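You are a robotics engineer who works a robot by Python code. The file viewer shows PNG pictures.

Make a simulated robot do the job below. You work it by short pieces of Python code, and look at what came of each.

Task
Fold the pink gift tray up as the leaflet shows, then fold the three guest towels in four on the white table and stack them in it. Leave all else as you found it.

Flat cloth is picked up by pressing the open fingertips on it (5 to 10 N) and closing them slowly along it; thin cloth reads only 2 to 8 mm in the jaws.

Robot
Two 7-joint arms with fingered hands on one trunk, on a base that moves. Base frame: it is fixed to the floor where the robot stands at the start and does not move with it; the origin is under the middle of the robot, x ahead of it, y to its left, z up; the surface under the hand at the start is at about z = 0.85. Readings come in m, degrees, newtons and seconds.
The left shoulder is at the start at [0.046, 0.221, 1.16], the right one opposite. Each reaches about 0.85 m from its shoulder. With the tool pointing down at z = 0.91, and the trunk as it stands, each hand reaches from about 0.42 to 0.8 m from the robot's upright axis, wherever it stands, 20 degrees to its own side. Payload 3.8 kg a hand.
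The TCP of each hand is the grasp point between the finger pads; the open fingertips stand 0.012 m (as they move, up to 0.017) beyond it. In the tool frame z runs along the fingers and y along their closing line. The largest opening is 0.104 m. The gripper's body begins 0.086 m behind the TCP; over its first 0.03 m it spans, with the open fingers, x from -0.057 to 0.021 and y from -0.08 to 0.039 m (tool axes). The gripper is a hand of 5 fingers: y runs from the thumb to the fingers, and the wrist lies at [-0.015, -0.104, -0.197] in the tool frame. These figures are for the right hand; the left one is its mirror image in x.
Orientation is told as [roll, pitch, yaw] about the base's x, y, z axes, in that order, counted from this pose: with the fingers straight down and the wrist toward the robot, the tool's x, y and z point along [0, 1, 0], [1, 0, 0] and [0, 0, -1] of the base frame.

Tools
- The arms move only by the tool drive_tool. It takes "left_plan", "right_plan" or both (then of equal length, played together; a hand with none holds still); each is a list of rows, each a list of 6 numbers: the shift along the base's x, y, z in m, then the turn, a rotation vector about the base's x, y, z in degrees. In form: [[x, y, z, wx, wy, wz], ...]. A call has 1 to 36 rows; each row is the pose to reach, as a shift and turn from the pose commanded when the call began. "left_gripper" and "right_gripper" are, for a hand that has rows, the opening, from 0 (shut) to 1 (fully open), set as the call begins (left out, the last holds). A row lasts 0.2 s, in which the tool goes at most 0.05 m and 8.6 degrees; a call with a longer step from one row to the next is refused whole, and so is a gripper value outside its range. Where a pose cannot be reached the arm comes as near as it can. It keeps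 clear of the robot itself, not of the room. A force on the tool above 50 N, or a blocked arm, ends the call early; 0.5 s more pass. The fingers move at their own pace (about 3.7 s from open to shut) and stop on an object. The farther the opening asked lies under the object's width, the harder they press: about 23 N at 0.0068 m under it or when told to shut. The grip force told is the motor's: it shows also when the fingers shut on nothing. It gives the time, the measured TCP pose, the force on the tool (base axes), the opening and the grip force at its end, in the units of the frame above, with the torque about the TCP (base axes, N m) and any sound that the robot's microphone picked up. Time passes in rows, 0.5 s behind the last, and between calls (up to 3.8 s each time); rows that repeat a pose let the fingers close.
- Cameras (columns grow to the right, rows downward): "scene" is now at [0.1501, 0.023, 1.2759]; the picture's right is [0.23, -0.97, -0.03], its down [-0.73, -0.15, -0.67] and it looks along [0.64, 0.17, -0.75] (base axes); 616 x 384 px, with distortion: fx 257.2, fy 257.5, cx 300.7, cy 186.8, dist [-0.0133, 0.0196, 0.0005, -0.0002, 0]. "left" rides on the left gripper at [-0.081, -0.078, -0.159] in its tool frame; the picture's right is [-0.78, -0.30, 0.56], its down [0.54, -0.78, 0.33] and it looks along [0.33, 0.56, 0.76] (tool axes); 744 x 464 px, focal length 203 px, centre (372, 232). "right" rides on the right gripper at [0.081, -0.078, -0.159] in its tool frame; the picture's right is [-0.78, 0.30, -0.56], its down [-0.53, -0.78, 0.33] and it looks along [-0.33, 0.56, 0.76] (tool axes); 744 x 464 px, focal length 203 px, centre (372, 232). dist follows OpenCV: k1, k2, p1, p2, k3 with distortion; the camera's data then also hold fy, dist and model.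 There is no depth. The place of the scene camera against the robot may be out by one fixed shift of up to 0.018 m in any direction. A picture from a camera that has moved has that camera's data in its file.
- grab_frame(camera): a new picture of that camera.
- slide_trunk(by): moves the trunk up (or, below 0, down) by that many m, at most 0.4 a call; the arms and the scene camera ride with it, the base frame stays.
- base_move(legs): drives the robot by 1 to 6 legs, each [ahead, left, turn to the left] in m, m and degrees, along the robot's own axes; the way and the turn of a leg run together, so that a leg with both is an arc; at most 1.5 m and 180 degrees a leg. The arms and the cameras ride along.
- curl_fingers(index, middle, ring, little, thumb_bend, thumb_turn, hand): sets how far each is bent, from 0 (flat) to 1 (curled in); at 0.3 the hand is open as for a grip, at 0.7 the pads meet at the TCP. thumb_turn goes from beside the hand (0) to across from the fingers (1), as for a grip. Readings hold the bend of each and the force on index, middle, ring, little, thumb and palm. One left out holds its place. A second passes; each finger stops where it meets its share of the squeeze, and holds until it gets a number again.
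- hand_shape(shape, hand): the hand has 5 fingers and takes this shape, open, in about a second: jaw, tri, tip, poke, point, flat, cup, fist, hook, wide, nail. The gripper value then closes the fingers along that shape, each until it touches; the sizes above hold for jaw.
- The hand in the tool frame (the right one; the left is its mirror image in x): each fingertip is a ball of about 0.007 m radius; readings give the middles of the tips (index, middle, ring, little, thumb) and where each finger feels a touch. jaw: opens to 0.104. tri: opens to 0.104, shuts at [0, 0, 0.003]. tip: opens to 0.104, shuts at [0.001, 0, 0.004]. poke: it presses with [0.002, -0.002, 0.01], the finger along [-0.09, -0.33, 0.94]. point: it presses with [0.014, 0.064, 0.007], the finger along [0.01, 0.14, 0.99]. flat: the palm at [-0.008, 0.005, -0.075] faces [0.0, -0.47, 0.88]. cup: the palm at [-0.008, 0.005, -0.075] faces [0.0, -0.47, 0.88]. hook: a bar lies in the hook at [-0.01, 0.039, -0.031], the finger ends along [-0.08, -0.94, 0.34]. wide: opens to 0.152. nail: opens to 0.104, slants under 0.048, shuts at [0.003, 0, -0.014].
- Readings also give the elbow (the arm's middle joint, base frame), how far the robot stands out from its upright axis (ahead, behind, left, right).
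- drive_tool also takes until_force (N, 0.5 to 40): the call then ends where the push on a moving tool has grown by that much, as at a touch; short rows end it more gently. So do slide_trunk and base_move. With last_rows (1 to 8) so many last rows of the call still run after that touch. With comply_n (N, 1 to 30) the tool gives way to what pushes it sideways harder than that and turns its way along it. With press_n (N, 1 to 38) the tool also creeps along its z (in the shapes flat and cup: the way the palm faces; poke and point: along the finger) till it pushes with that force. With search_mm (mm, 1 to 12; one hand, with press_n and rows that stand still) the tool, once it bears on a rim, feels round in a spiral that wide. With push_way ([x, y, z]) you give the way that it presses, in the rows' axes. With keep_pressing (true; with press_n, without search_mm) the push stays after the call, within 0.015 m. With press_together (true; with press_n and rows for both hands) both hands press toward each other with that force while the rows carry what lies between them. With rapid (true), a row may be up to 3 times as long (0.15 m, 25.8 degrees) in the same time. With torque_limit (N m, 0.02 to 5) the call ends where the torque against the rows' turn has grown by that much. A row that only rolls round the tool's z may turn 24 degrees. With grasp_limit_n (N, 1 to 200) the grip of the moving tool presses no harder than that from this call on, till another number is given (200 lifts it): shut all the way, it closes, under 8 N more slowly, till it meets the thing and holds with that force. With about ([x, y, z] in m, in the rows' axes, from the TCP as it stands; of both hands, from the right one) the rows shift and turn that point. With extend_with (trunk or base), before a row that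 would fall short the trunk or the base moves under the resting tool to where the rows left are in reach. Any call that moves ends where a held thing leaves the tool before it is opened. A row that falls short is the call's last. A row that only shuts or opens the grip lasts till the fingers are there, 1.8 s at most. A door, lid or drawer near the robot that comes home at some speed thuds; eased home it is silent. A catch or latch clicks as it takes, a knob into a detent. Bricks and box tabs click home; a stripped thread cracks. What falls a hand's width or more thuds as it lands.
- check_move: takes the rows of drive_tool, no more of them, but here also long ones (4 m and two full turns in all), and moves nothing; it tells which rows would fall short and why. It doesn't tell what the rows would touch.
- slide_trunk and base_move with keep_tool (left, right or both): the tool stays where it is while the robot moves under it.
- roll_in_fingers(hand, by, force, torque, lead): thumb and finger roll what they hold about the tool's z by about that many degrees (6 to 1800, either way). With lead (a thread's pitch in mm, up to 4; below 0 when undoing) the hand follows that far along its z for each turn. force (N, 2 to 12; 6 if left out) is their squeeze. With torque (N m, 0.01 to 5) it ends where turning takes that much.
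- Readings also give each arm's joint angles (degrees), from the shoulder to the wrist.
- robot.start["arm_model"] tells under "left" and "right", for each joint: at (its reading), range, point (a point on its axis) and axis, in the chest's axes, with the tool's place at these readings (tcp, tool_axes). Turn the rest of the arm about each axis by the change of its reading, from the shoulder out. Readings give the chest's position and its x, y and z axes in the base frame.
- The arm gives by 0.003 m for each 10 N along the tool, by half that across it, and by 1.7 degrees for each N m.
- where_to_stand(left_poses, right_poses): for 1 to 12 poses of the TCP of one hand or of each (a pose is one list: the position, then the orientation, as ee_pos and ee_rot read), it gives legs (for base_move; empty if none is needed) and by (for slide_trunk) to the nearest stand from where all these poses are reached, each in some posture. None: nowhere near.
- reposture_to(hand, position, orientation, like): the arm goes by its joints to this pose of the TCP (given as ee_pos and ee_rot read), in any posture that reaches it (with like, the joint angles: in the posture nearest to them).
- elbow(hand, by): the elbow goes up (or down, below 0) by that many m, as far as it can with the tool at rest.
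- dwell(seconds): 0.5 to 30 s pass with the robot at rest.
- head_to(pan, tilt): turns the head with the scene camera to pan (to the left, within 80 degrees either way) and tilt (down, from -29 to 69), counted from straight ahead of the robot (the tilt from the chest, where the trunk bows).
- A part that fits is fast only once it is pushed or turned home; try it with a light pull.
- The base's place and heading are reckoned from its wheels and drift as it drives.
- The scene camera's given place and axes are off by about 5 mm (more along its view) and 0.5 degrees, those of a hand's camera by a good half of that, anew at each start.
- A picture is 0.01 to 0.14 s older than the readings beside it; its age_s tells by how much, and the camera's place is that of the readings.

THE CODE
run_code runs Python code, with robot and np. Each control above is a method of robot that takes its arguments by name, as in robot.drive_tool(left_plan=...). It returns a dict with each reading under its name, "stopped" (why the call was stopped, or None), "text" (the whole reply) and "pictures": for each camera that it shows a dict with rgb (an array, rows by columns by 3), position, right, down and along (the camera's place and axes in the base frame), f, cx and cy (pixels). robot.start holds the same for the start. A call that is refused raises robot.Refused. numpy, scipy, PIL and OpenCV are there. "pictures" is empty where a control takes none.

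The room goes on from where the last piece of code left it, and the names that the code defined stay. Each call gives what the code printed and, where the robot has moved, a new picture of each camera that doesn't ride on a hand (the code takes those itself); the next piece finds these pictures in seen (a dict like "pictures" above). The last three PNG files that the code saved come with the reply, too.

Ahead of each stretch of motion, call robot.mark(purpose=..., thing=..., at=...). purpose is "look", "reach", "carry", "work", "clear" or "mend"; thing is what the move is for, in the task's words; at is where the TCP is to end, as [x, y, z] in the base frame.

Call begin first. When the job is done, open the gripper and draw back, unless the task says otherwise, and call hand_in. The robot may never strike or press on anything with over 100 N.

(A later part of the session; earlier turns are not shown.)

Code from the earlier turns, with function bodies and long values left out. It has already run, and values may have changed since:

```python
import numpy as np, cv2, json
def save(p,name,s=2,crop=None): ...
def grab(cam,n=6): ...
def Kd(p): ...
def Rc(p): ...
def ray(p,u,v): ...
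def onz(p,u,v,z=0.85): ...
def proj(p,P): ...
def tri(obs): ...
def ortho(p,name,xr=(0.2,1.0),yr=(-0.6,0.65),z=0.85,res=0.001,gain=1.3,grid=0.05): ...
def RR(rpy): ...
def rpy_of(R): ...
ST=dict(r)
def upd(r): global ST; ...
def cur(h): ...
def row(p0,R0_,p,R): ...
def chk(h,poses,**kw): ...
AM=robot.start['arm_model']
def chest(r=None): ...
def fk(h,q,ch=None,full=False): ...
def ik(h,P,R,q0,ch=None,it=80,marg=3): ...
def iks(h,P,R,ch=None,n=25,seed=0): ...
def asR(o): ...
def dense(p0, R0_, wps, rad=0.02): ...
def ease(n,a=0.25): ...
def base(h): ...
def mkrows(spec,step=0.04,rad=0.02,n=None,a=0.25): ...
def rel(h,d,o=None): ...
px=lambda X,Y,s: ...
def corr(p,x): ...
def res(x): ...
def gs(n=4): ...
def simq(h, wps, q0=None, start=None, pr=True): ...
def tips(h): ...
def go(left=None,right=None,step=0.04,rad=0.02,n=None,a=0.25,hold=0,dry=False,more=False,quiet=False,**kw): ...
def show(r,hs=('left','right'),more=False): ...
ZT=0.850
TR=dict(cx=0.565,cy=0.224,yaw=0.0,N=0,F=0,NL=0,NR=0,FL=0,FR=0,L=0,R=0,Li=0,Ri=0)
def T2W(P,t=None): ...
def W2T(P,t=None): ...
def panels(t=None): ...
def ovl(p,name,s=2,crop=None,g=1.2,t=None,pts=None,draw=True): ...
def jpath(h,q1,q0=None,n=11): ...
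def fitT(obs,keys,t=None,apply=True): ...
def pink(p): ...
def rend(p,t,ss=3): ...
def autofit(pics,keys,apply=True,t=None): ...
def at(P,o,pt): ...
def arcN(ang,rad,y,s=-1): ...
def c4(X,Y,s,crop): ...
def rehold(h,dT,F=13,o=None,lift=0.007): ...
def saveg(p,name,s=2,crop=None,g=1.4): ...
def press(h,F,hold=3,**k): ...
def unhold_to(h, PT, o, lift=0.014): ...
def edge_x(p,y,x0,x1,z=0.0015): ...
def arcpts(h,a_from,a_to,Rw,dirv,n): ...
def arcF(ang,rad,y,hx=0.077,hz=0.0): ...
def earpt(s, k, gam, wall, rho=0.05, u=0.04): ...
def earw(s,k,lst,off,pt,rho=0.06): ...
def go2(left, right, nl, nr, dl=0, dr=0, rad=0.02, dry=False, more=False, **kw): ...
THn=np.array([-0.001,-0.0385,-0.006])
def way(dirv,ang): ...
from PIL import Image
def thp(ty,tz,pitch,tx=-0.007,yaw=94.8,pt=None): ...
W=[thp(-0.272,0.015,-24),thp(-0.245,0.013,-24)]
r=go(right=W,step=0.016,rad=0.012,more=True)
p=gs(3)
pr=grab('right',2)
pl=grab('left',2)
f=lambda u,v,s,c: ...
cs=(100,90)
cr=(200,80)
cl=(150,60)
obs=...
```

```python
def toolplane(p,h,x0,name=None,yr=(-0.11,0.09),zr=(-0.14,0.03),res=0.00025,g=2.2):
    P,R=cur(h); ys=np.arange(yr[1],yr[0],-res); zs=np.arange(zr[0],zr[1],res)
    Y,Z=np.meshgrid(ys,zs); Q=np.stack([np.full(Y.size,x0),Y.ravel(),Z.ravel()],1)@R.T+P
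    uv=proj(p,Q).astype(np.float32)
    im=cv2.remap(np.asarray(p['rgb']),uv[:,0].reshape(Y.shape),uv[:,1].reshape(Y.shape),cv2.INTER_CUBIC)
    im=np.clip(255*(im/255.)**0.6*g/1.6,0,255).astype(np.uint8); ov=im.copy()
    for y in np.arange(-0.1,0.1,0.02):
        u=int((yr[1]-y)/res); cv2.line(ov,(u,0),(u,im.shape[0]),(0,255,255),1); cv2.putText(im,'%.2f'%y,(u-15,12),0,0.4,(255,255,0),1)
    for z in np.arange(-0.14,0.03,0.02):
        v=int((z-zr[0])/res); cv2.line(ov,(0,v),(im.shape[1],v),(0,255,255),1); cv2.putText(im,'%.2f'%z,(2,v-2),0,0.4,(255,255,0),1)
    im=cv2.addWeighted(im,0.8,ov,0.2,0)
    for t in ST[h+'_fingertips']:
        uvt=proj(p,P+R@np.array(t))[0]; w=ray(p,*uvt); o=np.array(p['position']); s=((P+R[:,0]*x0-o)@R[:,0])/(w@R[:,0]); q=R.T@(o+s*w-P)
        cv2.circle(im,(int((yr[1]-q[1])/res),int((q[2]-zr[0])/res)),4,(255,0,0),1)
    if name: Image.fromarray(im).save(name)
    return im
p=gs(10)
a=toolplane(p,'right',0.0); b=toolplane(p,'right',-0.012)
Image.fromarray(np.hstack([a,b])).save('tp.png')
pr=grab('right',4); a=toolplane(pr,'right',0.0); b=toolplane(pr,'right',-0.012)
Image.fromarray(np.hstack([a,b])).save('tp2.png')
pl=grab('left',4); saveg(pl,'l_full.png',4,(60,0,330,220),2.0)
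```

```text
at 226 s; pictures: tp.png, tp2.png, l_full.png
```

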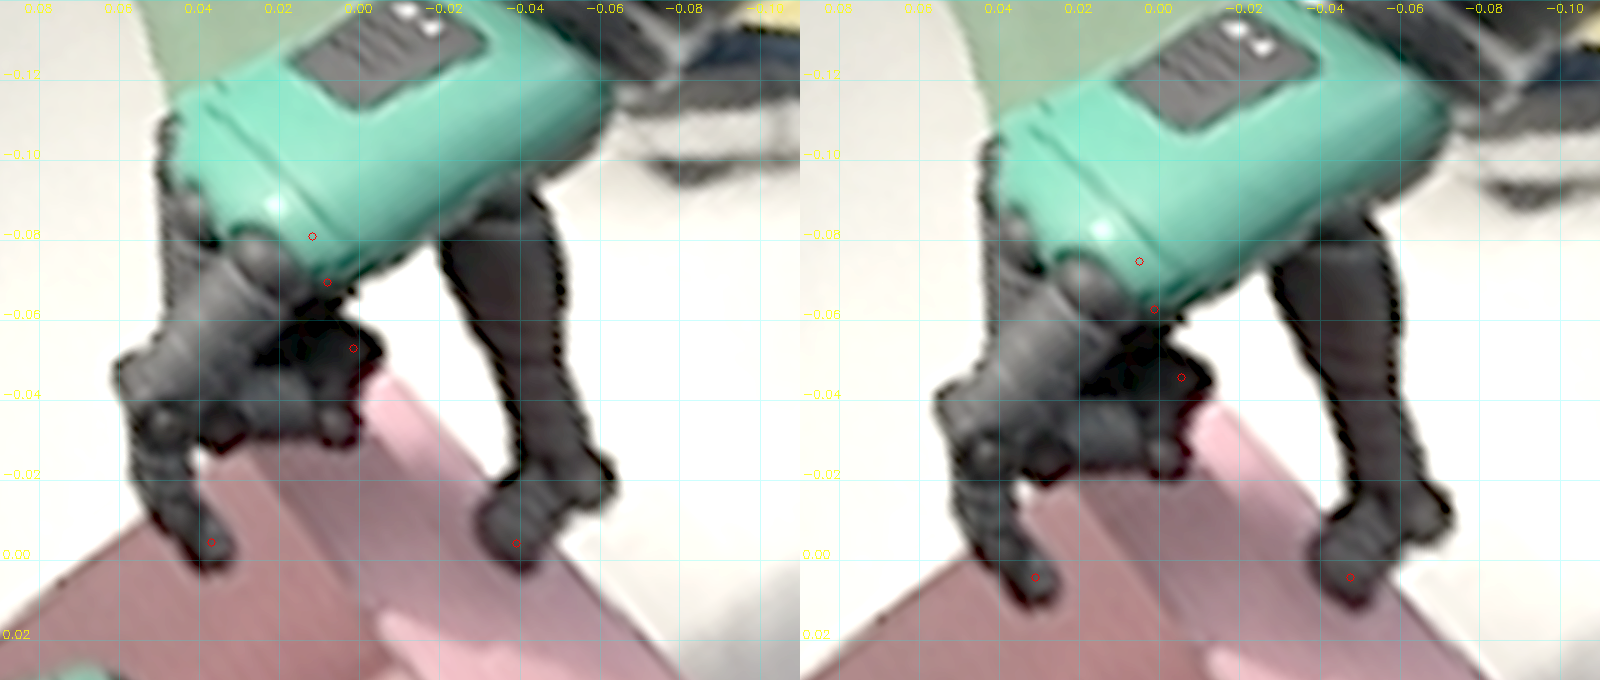

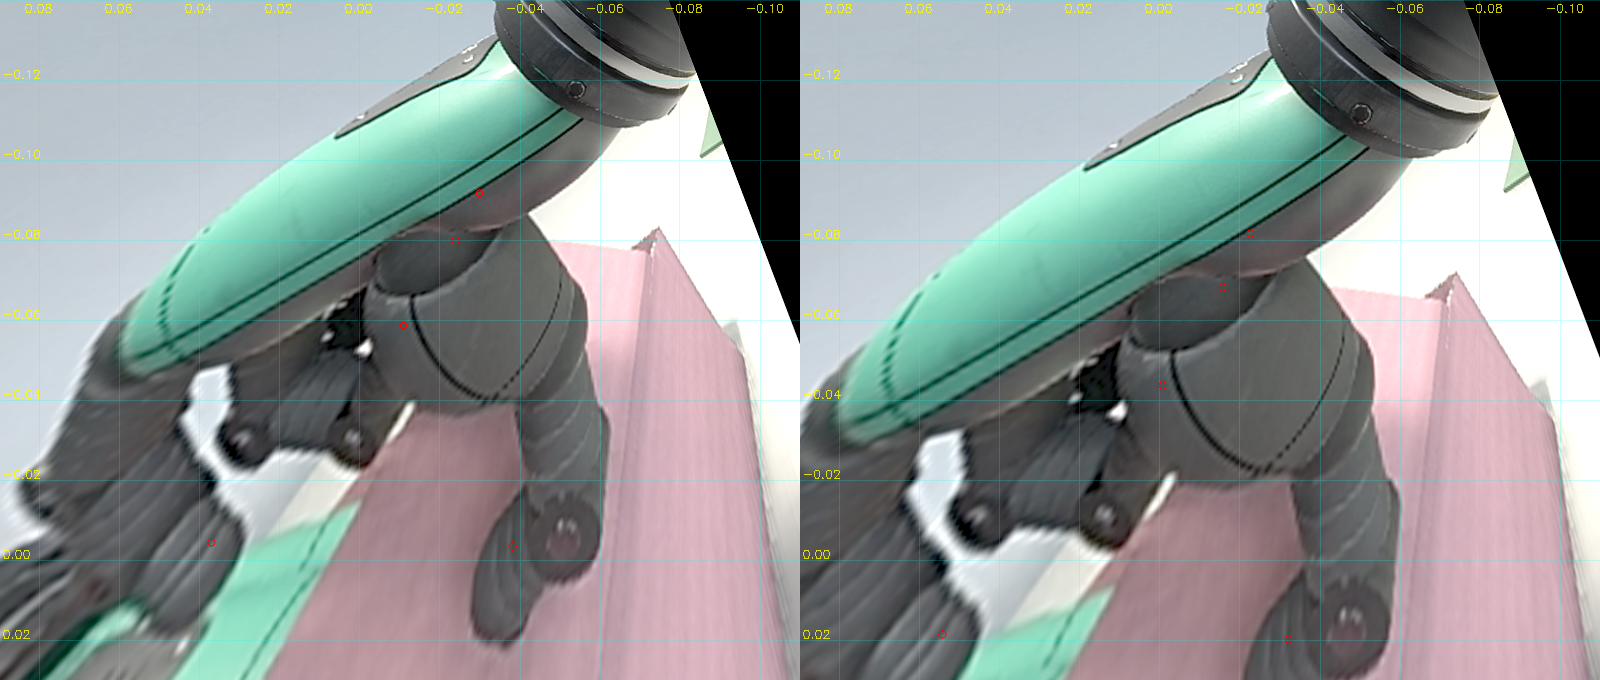

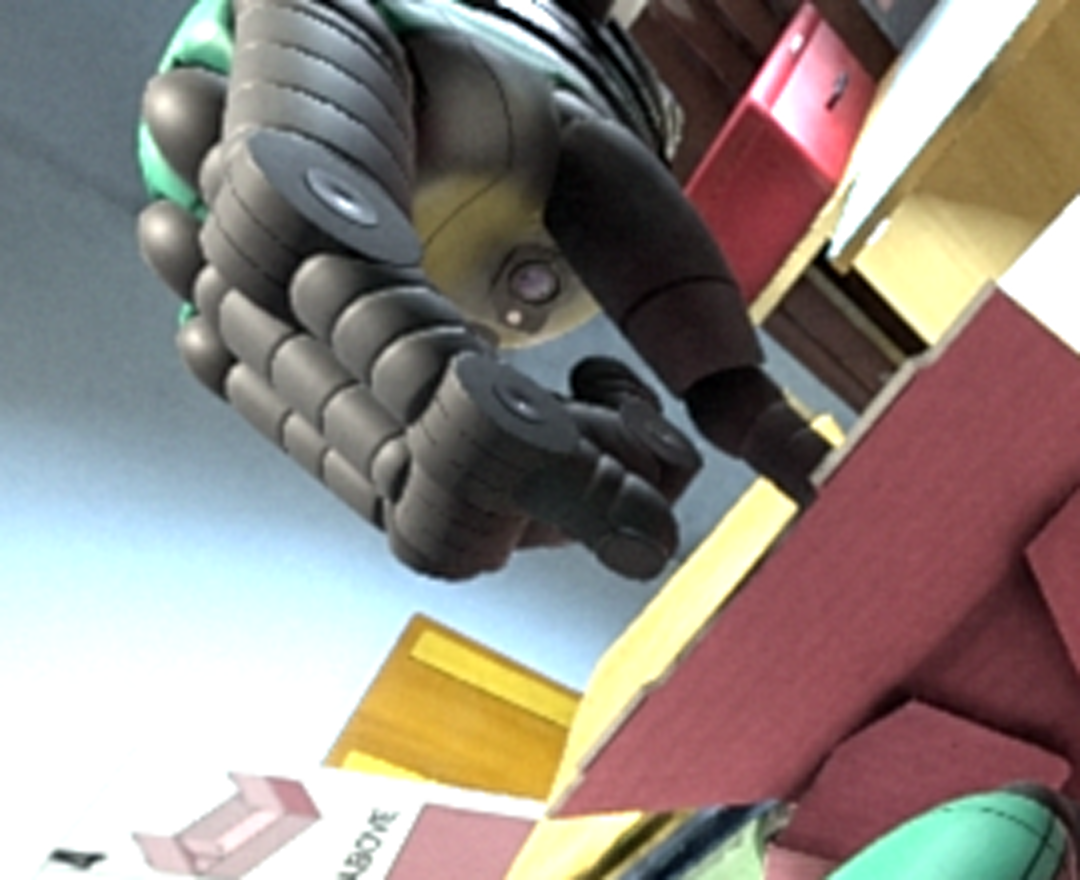

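```python
yT=float(TR['yaw']); THl=np.array([0.001,-0.0385,-0.006])
def thl(ty,tz,pitch,tx=-0.015,yaw=None,pt=None):
    return at(T2W([tx,ty,tz]),[0,pitch,yT-100 if yaw is None else yaw],THl if pt is None else pt)
WR=[thp(-0.155,0.118,-38),thp(-0.205,0.150,-30,tx=-0.02,yaw=88),(T2W([-0.06,-0.11,0.165]),[0,0,45]),(T2W([-0.079,-0.045,0.13]),[0,20,yT])]
pL,RL=base('left')
WL=[(pL+[0,-0.004,0.105],RL),thl(0.20,0.115,-6),thl(0.281,0.07,-9),thl(0.281,0.02,-9)]
simq('right',WR+[(T2W([-0.079,-0.045,0.033]),[0,20,yT])]); q=simq('left',WL)
P_,T_,pts_,ax_=fk('left',q,None,True); print('wrist',pts_[5].round(3))
go2(WL,WR,15,20,dl=5,dr=0,rad=0.03,dry=True)
```

```text
[ 0.423 -0.02   0.987] [  0. -38.  95.] q [ 49.  22. -39.  62. 115. -76. -83.] elb [ 0.14 -0.32  1.08] err 0.0
[ 0.417 -0.068  1.014] [ -0. -30.  88.] q [ 48.  34. -39.  78. 111. -71. -69.] elb [ 0.12 -0.37  1.09] err 0.0
[ 0.372 -0.012  1.015] [ 0.  0. 45.] q [ 58.  35. -59. 109.  55. -72.  18.] elb [ 0.14 -0.37  1.12] err 0.0
[0.35  0.052 0.98 ] [ 0. 20.  3.] q [  62.   11.  -65.   91.   44. -100.   62.] elb [ 0.18 -0.25  1.12] err 0.0
[0.35  0.052 0.883] [ 0. 20.  3.] q [ 55.  11. -70.  85.  38. -88.  62.] elb [ 0.16 -0.25  1.09] err 0.0
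[0.405 0.117 0.959] [ -0.  -1. -87.] q [ 44.  28. -31.  84.  76. -88. -57.] elb [0.12 0.35 1.07] err 0.0
[0.395 0.262 0.963] [  0.  -6. -97.] q [  44.   39.  -24.   71.   89. -100.  -83.] elb [0.1  0.39 1.1 ] err 0.0
[0.391 0.342 0.92 ] [  0.  -9. -97.] q [  46.   41.  -23.   53.   90. -103. -100.] elb [0.1  0.4  1.11] err 0.0
[0.391 0.342 0.87 ] [  0.  -9. -97.] q [  46.   38.  -25.   44.   88.  -99. -107.] elb [0.11 0.39 1.1 ] err 0.0
wrist [0.423 0.473 1.049]
max step 0.03 2.3
max step 0.034 6.8
every row is in reach
left fingertips at the last pose, as now bent (base frame): [[0.385, 0.29, 0.871], [0.401, 0.353, 0.912], [0.418, 0.356, 0.92], [0.43, 0.356, 0.926], [0.398, 0.406, 0.858]]
right fingertips at the last pose, as now bent (base frame): [[0.385, 0.054, 0.971], [0.362, 0.044, 1.027], [0.362, 0.028, 1.034], [0.364, 0.017, 1.041], [0.315, 0.05, 0.999]]
at 228 s; pictures: scene
```

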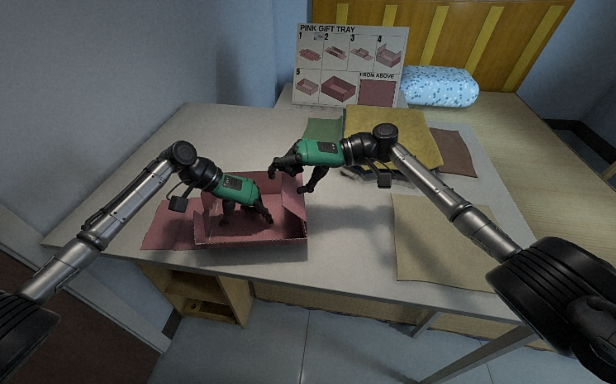

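```python
WL=[(pL+[0,-0.004,0.105],RL),thl(0.20,0.115,-6),thl(0.275,0.085,-9)]
robot.mark(purpose='reach',thing='pink gift tray: base at the near wall (right hand), left flap (left hand)',at=[float(v) for v in WR[-1][0]])
r=go2(WL,WR,14,20,dl=5,dr=0,rad=0.03)
r=upd(robot.hand_shape(shape='jaw',hand='right')); show(r,('right',),True)
p=gs(4); TR['R']=40; TR['Ri']=25; TR['NR']=82; TR['FR']=80
ovl(p,'s_ovl.png',4,(100,90,420,290))
pr=grab('right',2); ovl(pr,'r_full.png',2,None,1.4)
pl=grab('left',2); ovl(pl,'l_full.png',2,None,1.4)
```

```text
t 233.7 stopped: 
  left pos [0.3905, 0.3365, 0.9315] rot [-0.3, -9.2, -96.5] F [0.1, -0.2, -0.4] T [-0.01, 0.01, -0.02] w 0.0965 g 0.1 ff [0.0, 0.0, 0.0, 0.1, 0.0, 0.0]
  right pos [0.3492, 0.0516, 0.9803] rot [0.1, 19.9, 2.9] F [0.3, -0.1, 0.2] T [0.01, 0.04, 0.01] w 0.0606 g 0.1 ff [0.1, 0.1, 0.0, 0.0, 0.1, 0.1]
t 234.6 stopped: 
  right pos [0.3482, 0.0522, 0.9799] rot [0.0, 19.9, 2.9] F [0.2, 0.0, 0.3] T [-0.01, 0.03, 0.01] w 0.0939 g 0.1 ff [0.0, 0.0, 0.0, 0.0, 0.1, 0.0]
    q [64.5, 12.3, -67.4, 92.2, 46.3, -98.2, 64.3] elb [0.186, -0.257, 1.128] tips [[0.0058, 0.0579, 0.0029], [-0.0107, 0.052, 0.0037], [-0.0271, 0.0525, 0.0016], [-0.0439, 0.0463, -0.0144], [0.0003, -0.0583, 0.0025]] bend [0.32, 0.35, 0.36, 0.41, 0.33, 0.97]
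at 236 s; pictures: scene, s_ovl.png, r_full.png, l_full.png
```

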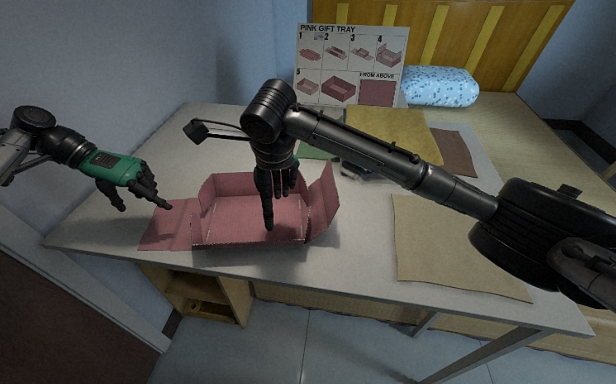

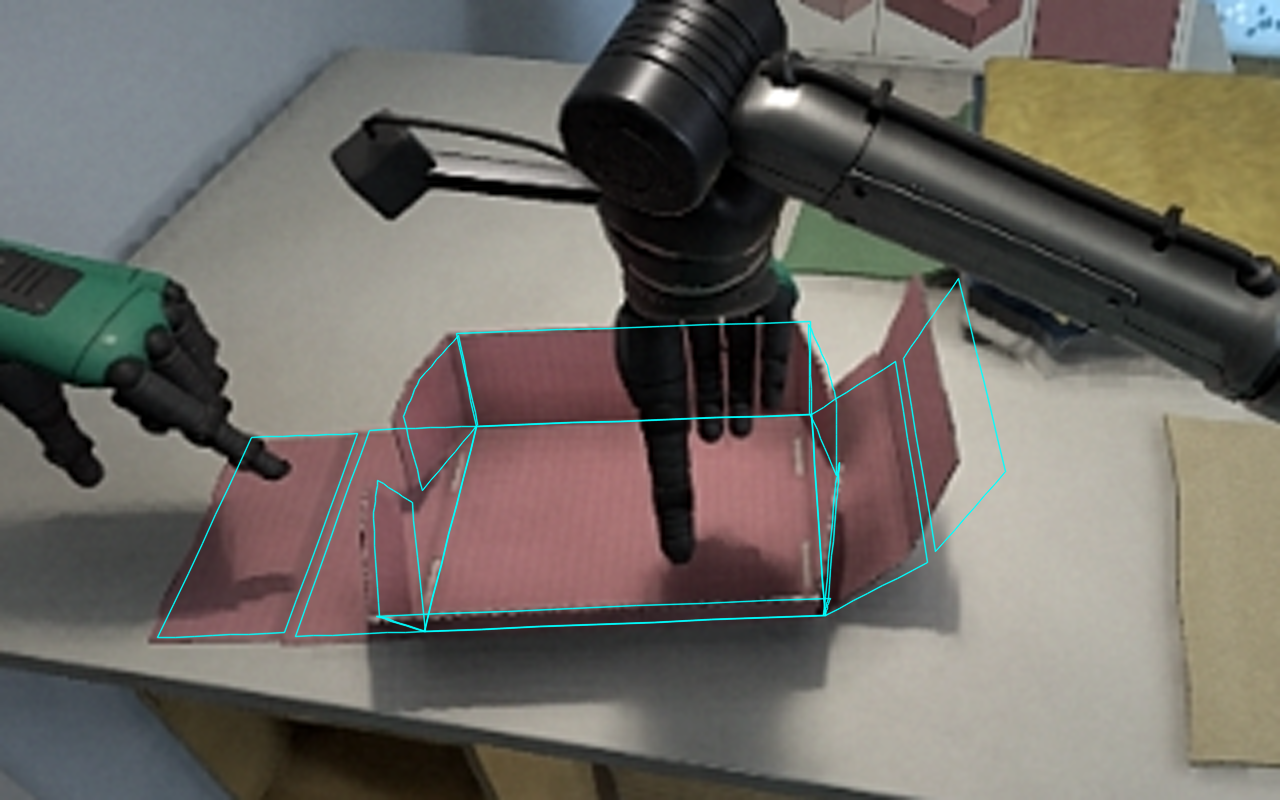

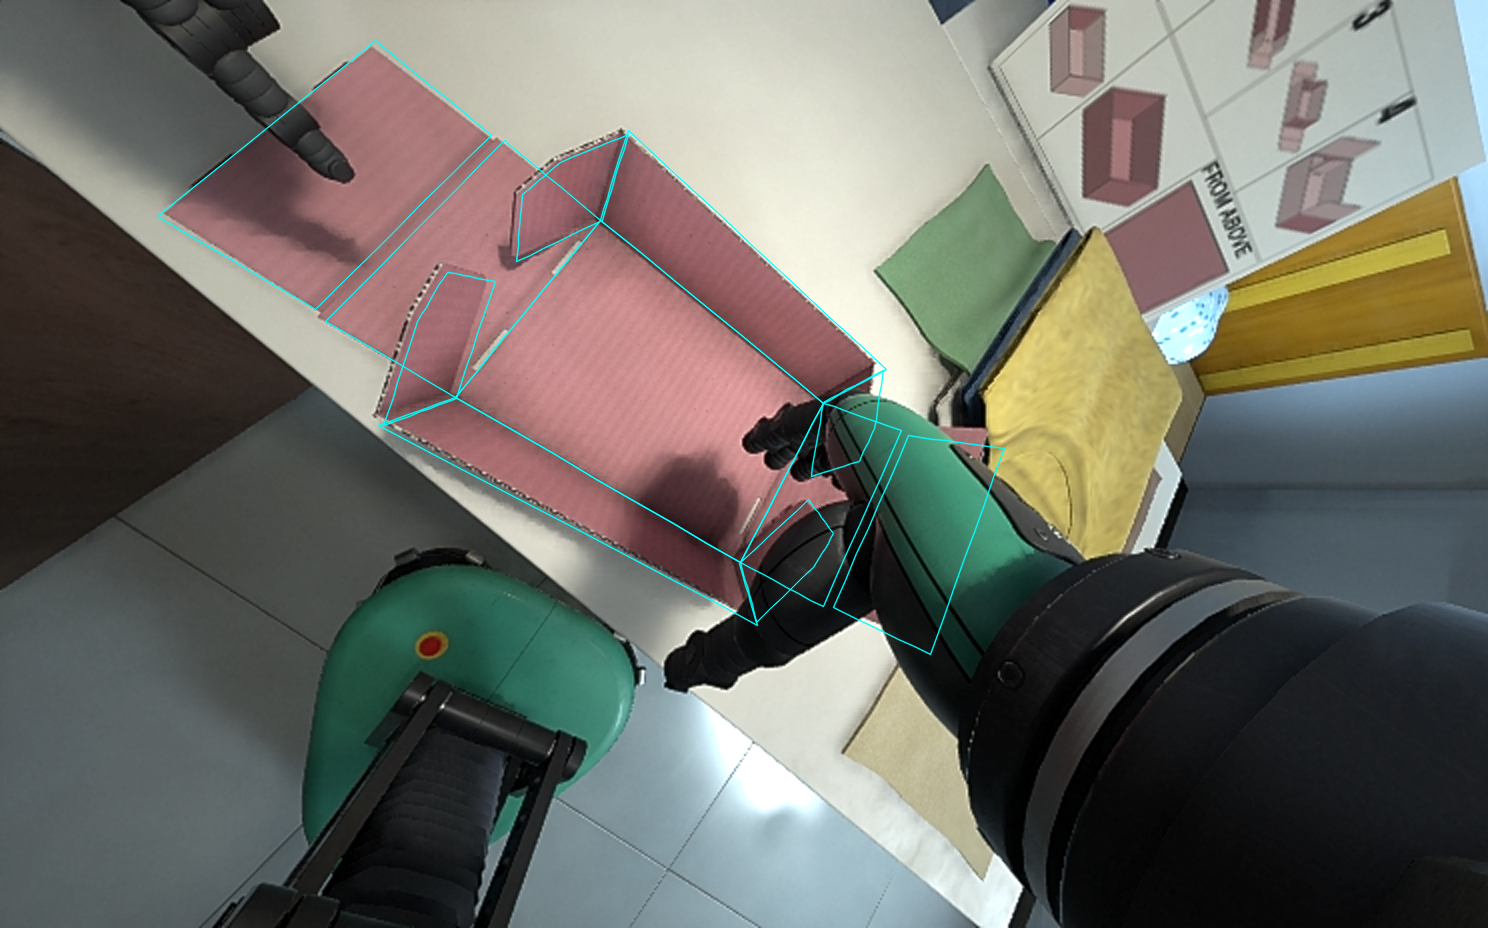

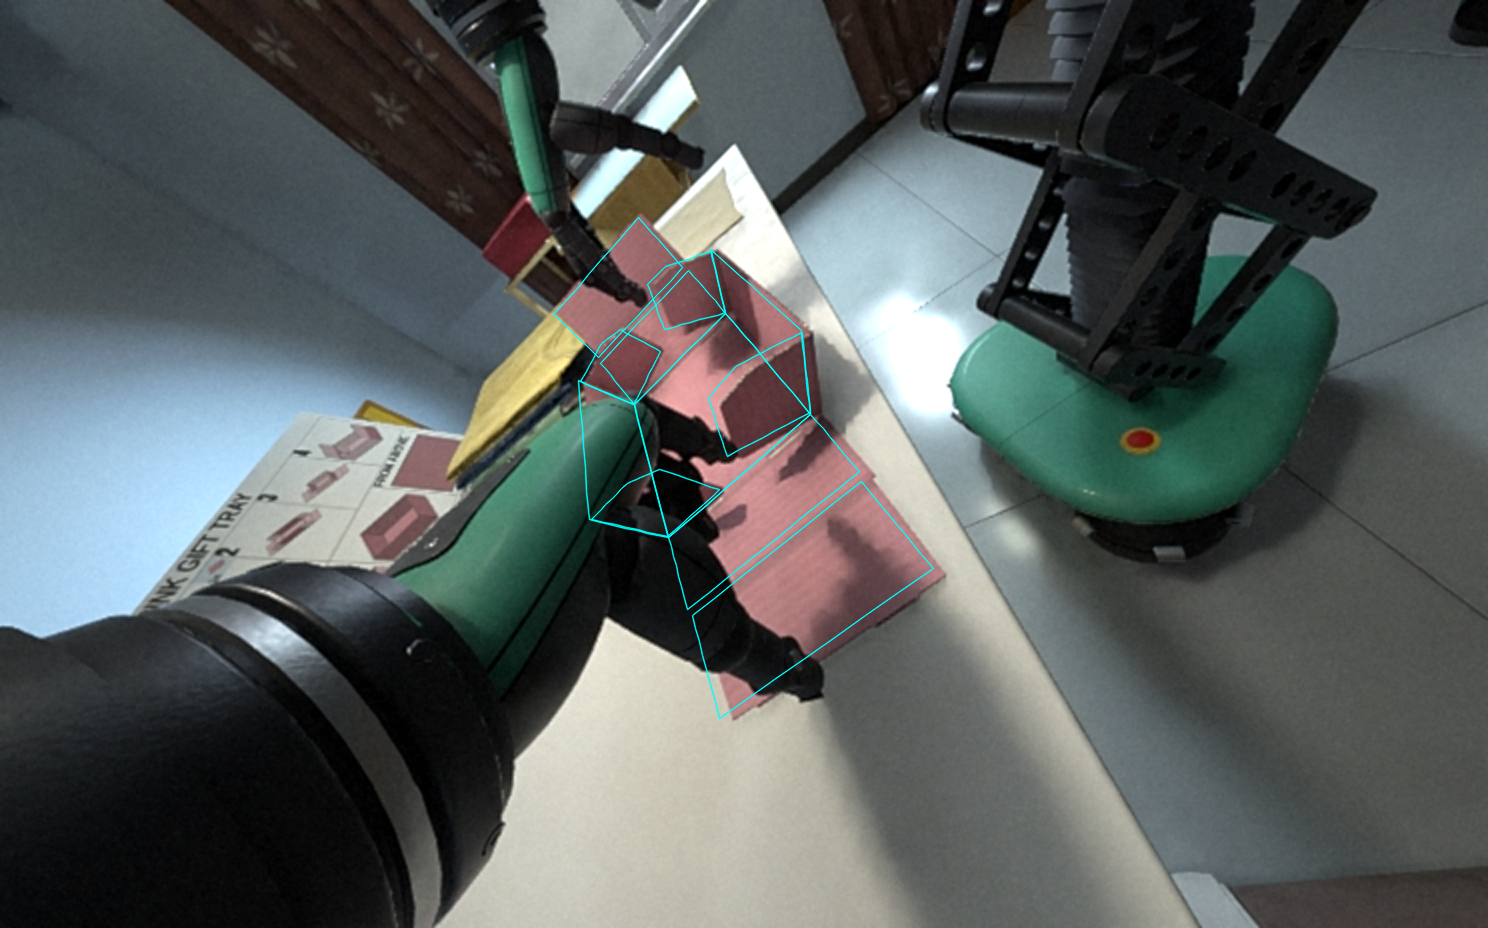

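```python
e1=W2T(onz(pl,*px(944,575,2),ZT+0.002)); e2=W2T(onz(pl,*px(734,718,2),ZT+0.002)); print('left flap corners by left cam',e1.round(4),e2.round(4))
ye=float((e1[1]+e2[1])/2)
WL=[thl(ye+0.017,0.05,-9,tx=-0.018),thl(ye+0.017,0.020,-9,tx=-0.018)]
WR=[(T2W([-0.079,-0.045,0.043]),[0,20,yT])]
robot.mark(purpose='reach',thing='pink gift tray: base (right hand), left flap (left hand)',at=[float(v) for v in T2W([-0.079,-0.045,0.033])])
r=go2(WL,WR,9,7,dl=0,dr=0,left_gripper=0.58)
r=go(right=[rel('right',[0,0,-0.02])],n=4,until_force=3)
r=go(right=[rel('right',[0,0,0])],n=1,hold=3,press_n=12,push_way=[0,0,-1],more=True)
print(W2T(tips('right')).round(4)); print(W2T(tips('left')).round(4))
p=gs(4); ovl(p,'s_ovl.png',4,(100,90,420,290),draw=False)
pr=grab('right',2); ovl(pr,'r_full.png',2,None,1.4)
pl=grab('left',2); ovl(pl,'l_full.png',2,None,1.4)
```

```text
left flap corners by left cam [-0.0802  0.2715  0.002 ] [0.0671 0.2704 0.002 ]
t 238.0 stopped: 
  left pos [0.3875, 0.3494, 0.8658] rot [-0.4, -9.3, -96.5] F [0.1, -0.1, -0.2] T [-0.01, 0.02, -0.01] w 0.0606 g 0.1 ff [0.0, 0.1, 0.1, 0.1, 0.1, 0.0]
  right pos [0.3491, 0.0514, 0.8932] rot [0.0, 19.9, 2.9] F [0.1, 0.2, 0.4] T [-0.03, 0.03, 0.01] w 0.0941 g 0.1 ff [0.1, 0.1, 0.1, 0.0, 0.0, 0.0]
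t 239.4 stopped: stopped in row 4 (right hand): the force on the tool changed by as much as was asked; the commanded pose now l
  right pos [0.3491, 0.0518, 0.8821] rot [-0.1, 19.8, 2.9] F [0.3, -0.1, 1.1] T [0.01, -0.01, 0.02] w 0.0941 g 0.0 ff [0.0, 0.7, 0.0, 0.1, 0.1, 0.0]
  * right_touch [None, [-0.0094, 0.0625, 0.0117], None, None, None]
t 240.8 stopped: 
  right pos [0.35, 0.0518, 0.8803] rot [-0.1, 18.6, 2.8] F [-0.4, -1.2, 12.9] T [-0.15, -0.68, -0.08] w 0.0936 g 0.1 ff [0.1, 12.9, 0.1, 0.0, 0.1, 0.1]
    q [56.5, 12.4, -72.8, 86.4, 37.7, -86.7, 63.8] elb [0.1651, -0.2567, 1.091] tips [[0.0058, 0.0579, 0.0029], [-0.0112, 0.0569, 0.0037], [-0.0279, 0.0595, 0.0009], [-0.0429, 0.0559, -0.0186], [-0.0003, -0.0591, 0.0014]] bend [0.31, 0.31, 0.3, 0.31, 0.35, 0.97]
  * left_mean force [0.21, -0.19, -0.27]
  * right_mean force [0.36, -0.32, 8.32]
  * right_touch [None, [-0.0102, 0.0594, 0.0116], None, None, None]
[[-0.0246 -0.0396  0.0091]
 [-0.0258 -0.0566  0.0087]
 [-0.0225 -0.0733  0.0105]
 [-0.0197 -0.0883  0.0302]
 [-0.135  -0.0456  0.0478]]
[[-0.0325  0.2144  0.027 ]
 [-0.0148  0.2605  0.0625]
 [ 0.0004  0.2624  0.071 ]
 [ 0.0115  0.2613  0.0768]
 [-0.0207  0.2875  0.0159]]
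at 242 s; pictures: scene, s_ovl.png, r_full.png, l_full.png
```

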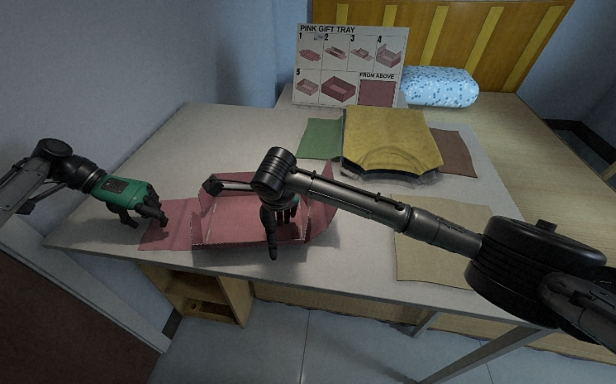

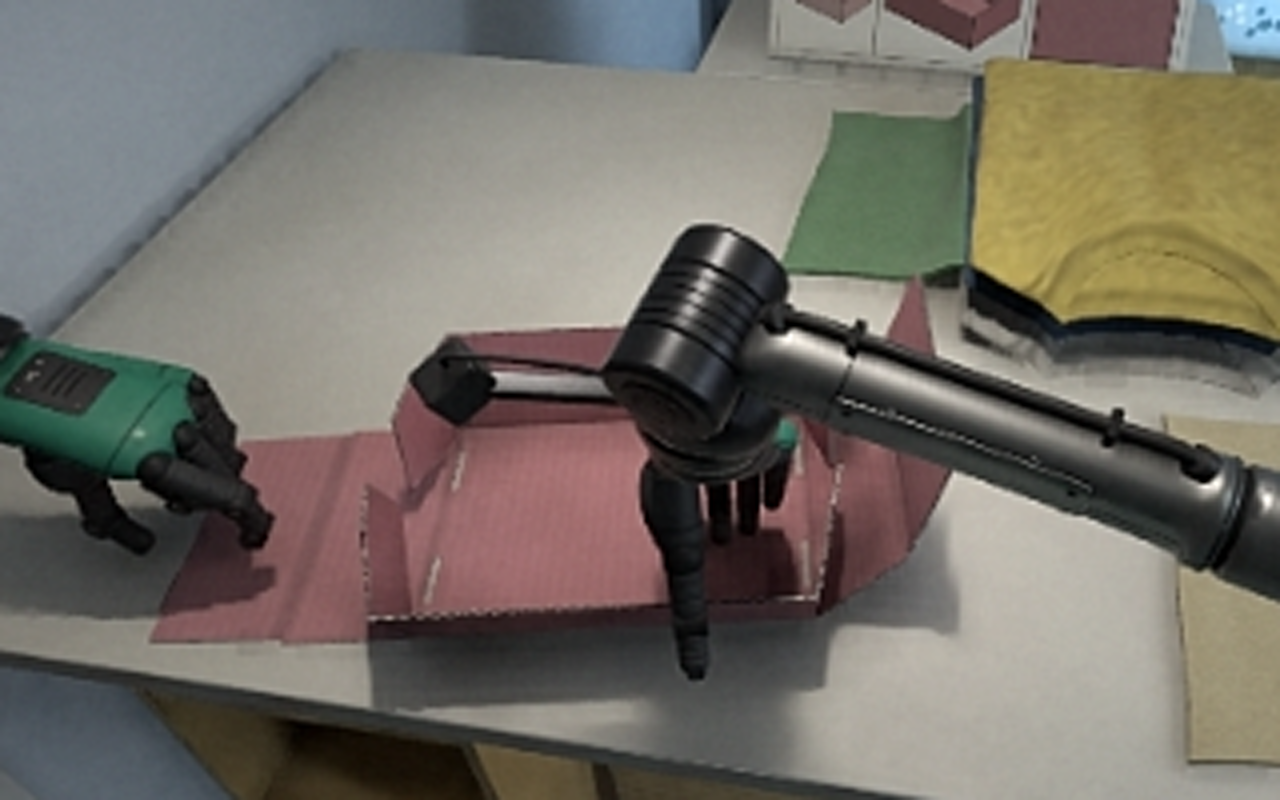

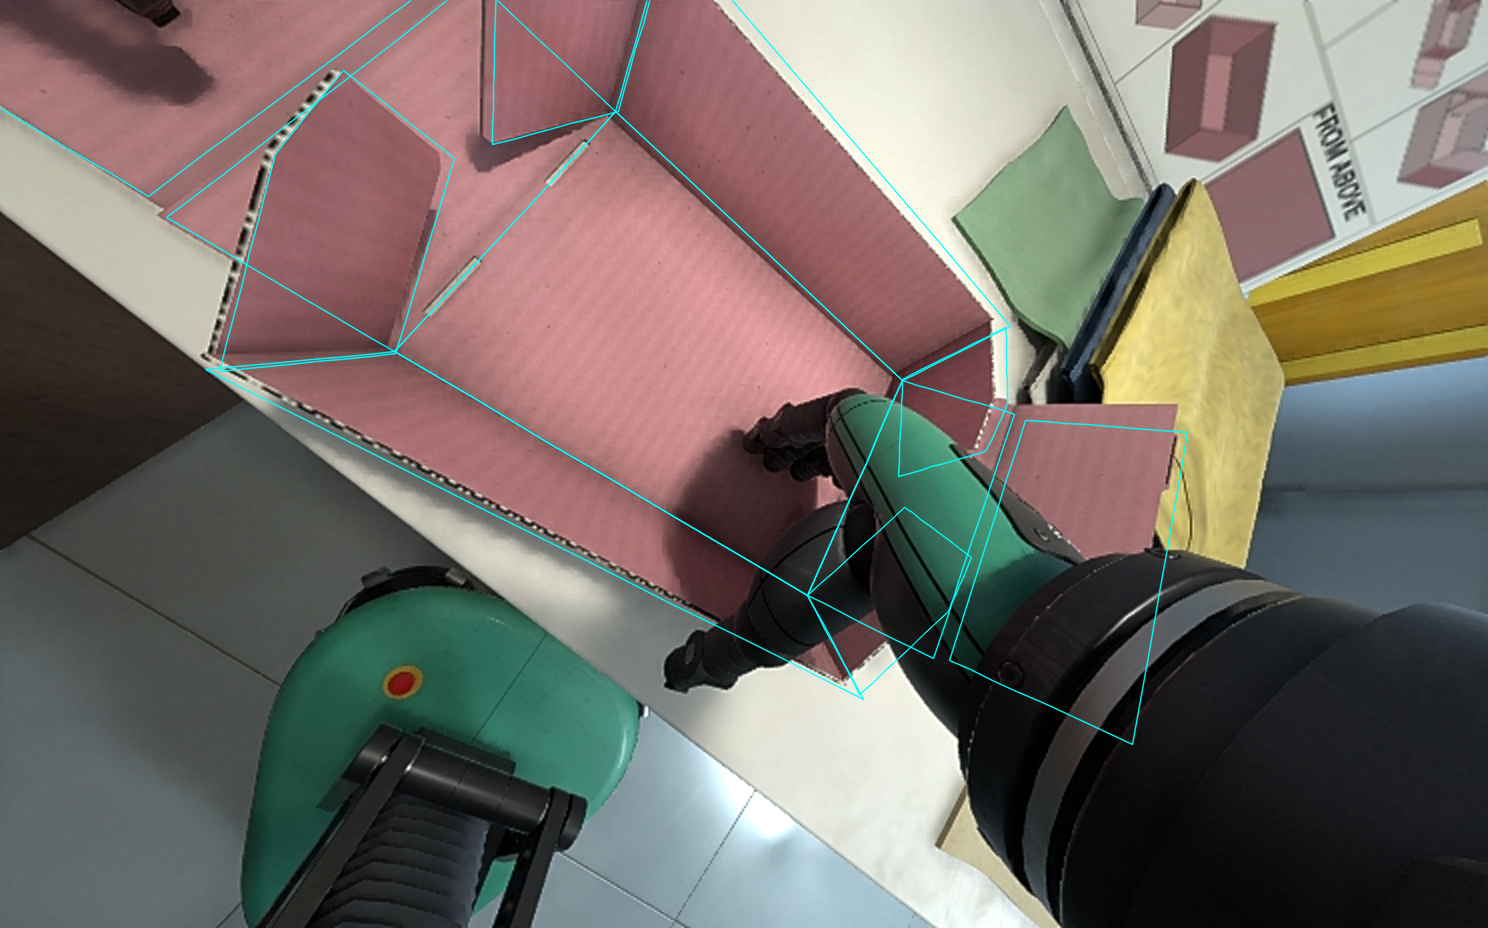

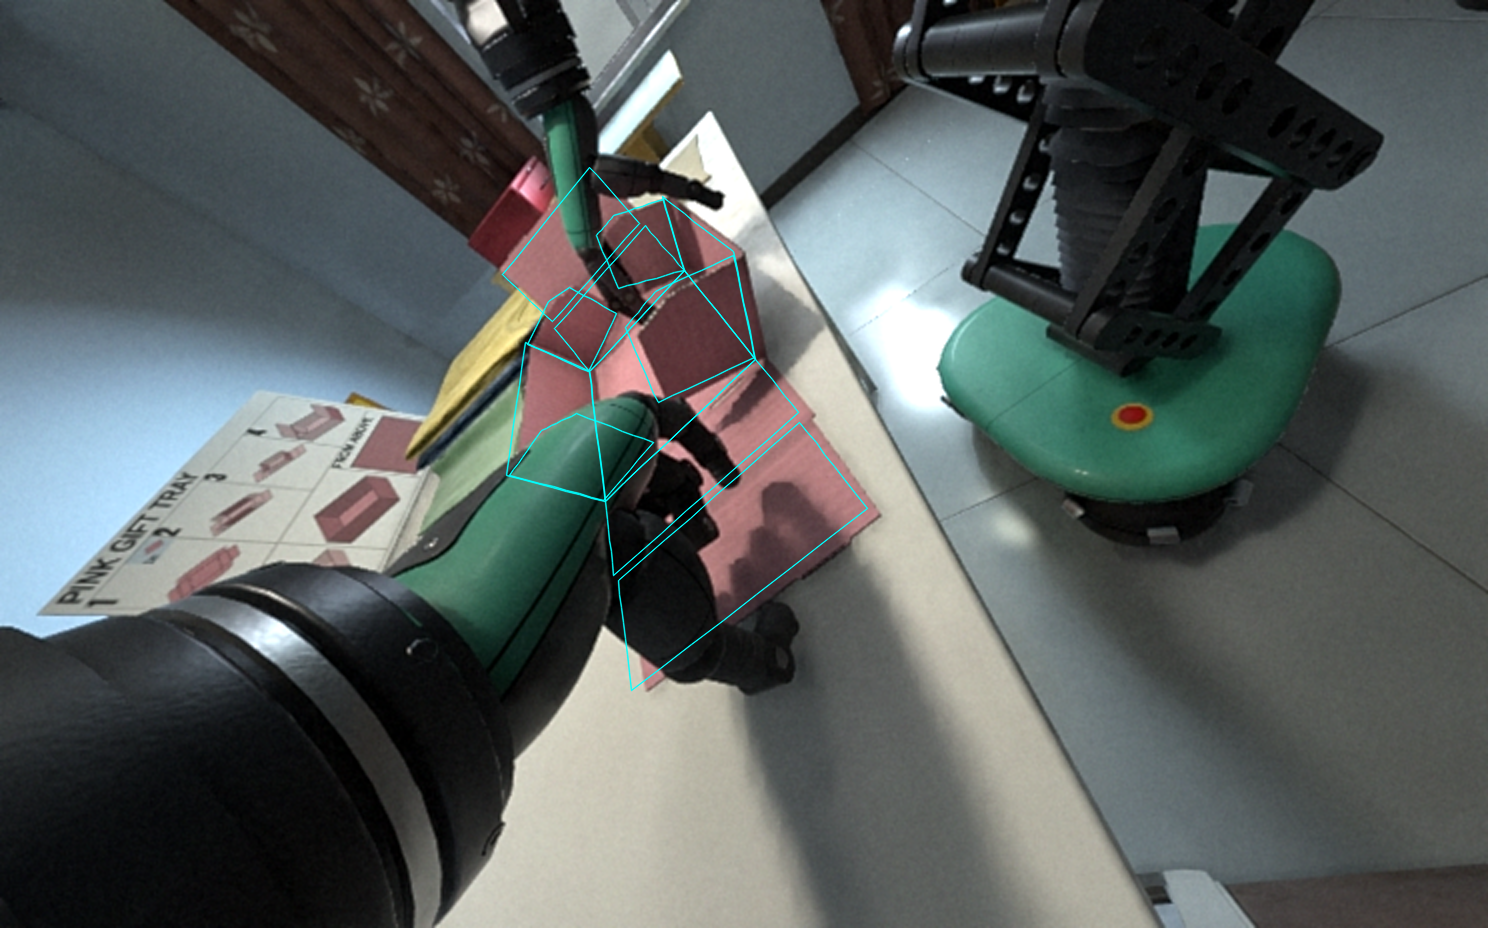

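```python
robot.mark(purpose='work',thing='pink gift tray: near wall held upright',at=[float(v) for v in cur('right')[0]])
r=upd(robot.curl_fingers(thumb_bend=0.64,hand='right')); show(r,('right',),True)
print(W2T(tips('right')).round(4))
TR['N']=85
p=gs(4); ovl(p,'s_ovl.png',4,(100,90,420,290),draw=False)
pr=grab('right',2); ovl(pr,'r_full.png',2,None,1.4)
pl=grab('left',2); ovl(pl,'l_full.png',4,(230,60,530,360),1.4)
```

```text
t 243.1 stopped: 
  right pos [0.3482, 0.0535, 0.8811] rot [-0.2, 18.2, 2.9] F [-4.0, -0.8, 14.7] T [-0.17, -0.83, -0.06] w 0.045 g 9.0 ff [0.0, 15.0, 0.0, 0.0, 3.3, 0.0]
    q [56.5, 12.3, -73.0, 86.7, 37.4, -86.7, 64.1] elb [0.164, -0.2561, 1.0901] tips [[0.0058, 0.0579, 0.0029], [-0.0112, 0.0626, 0.0043], [-0.0279, 0.0595, 0.0009], [-0.0429, 0.0559, -0.0186], [0.0076, -0.0016, -0.0006]] bend [0.31, 0.28, 0.3, 0.31, 0.73, 0.98]
  * left_mean force [0.23, -0.21, -0.25]
  * right_mean force [-3.42, -1.75, 14.28]
  * right_touch [None, [-0.0096, 0.067, 0.011], None, None, [0.0076, 0.0037, -0.0023]]
[[-0.0262 -0.0377  0.0102]
 [-0.0221 -0.0547  0.0075]
 [-0.024  -0.0714  0.0118]
 [-0.0213 -0.0863  0.0315]
 [-0.0816 -0.036   0.0321]]
at 243 s; pictures: scene, s_ovl.png, r_full.png, l_full.png
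```

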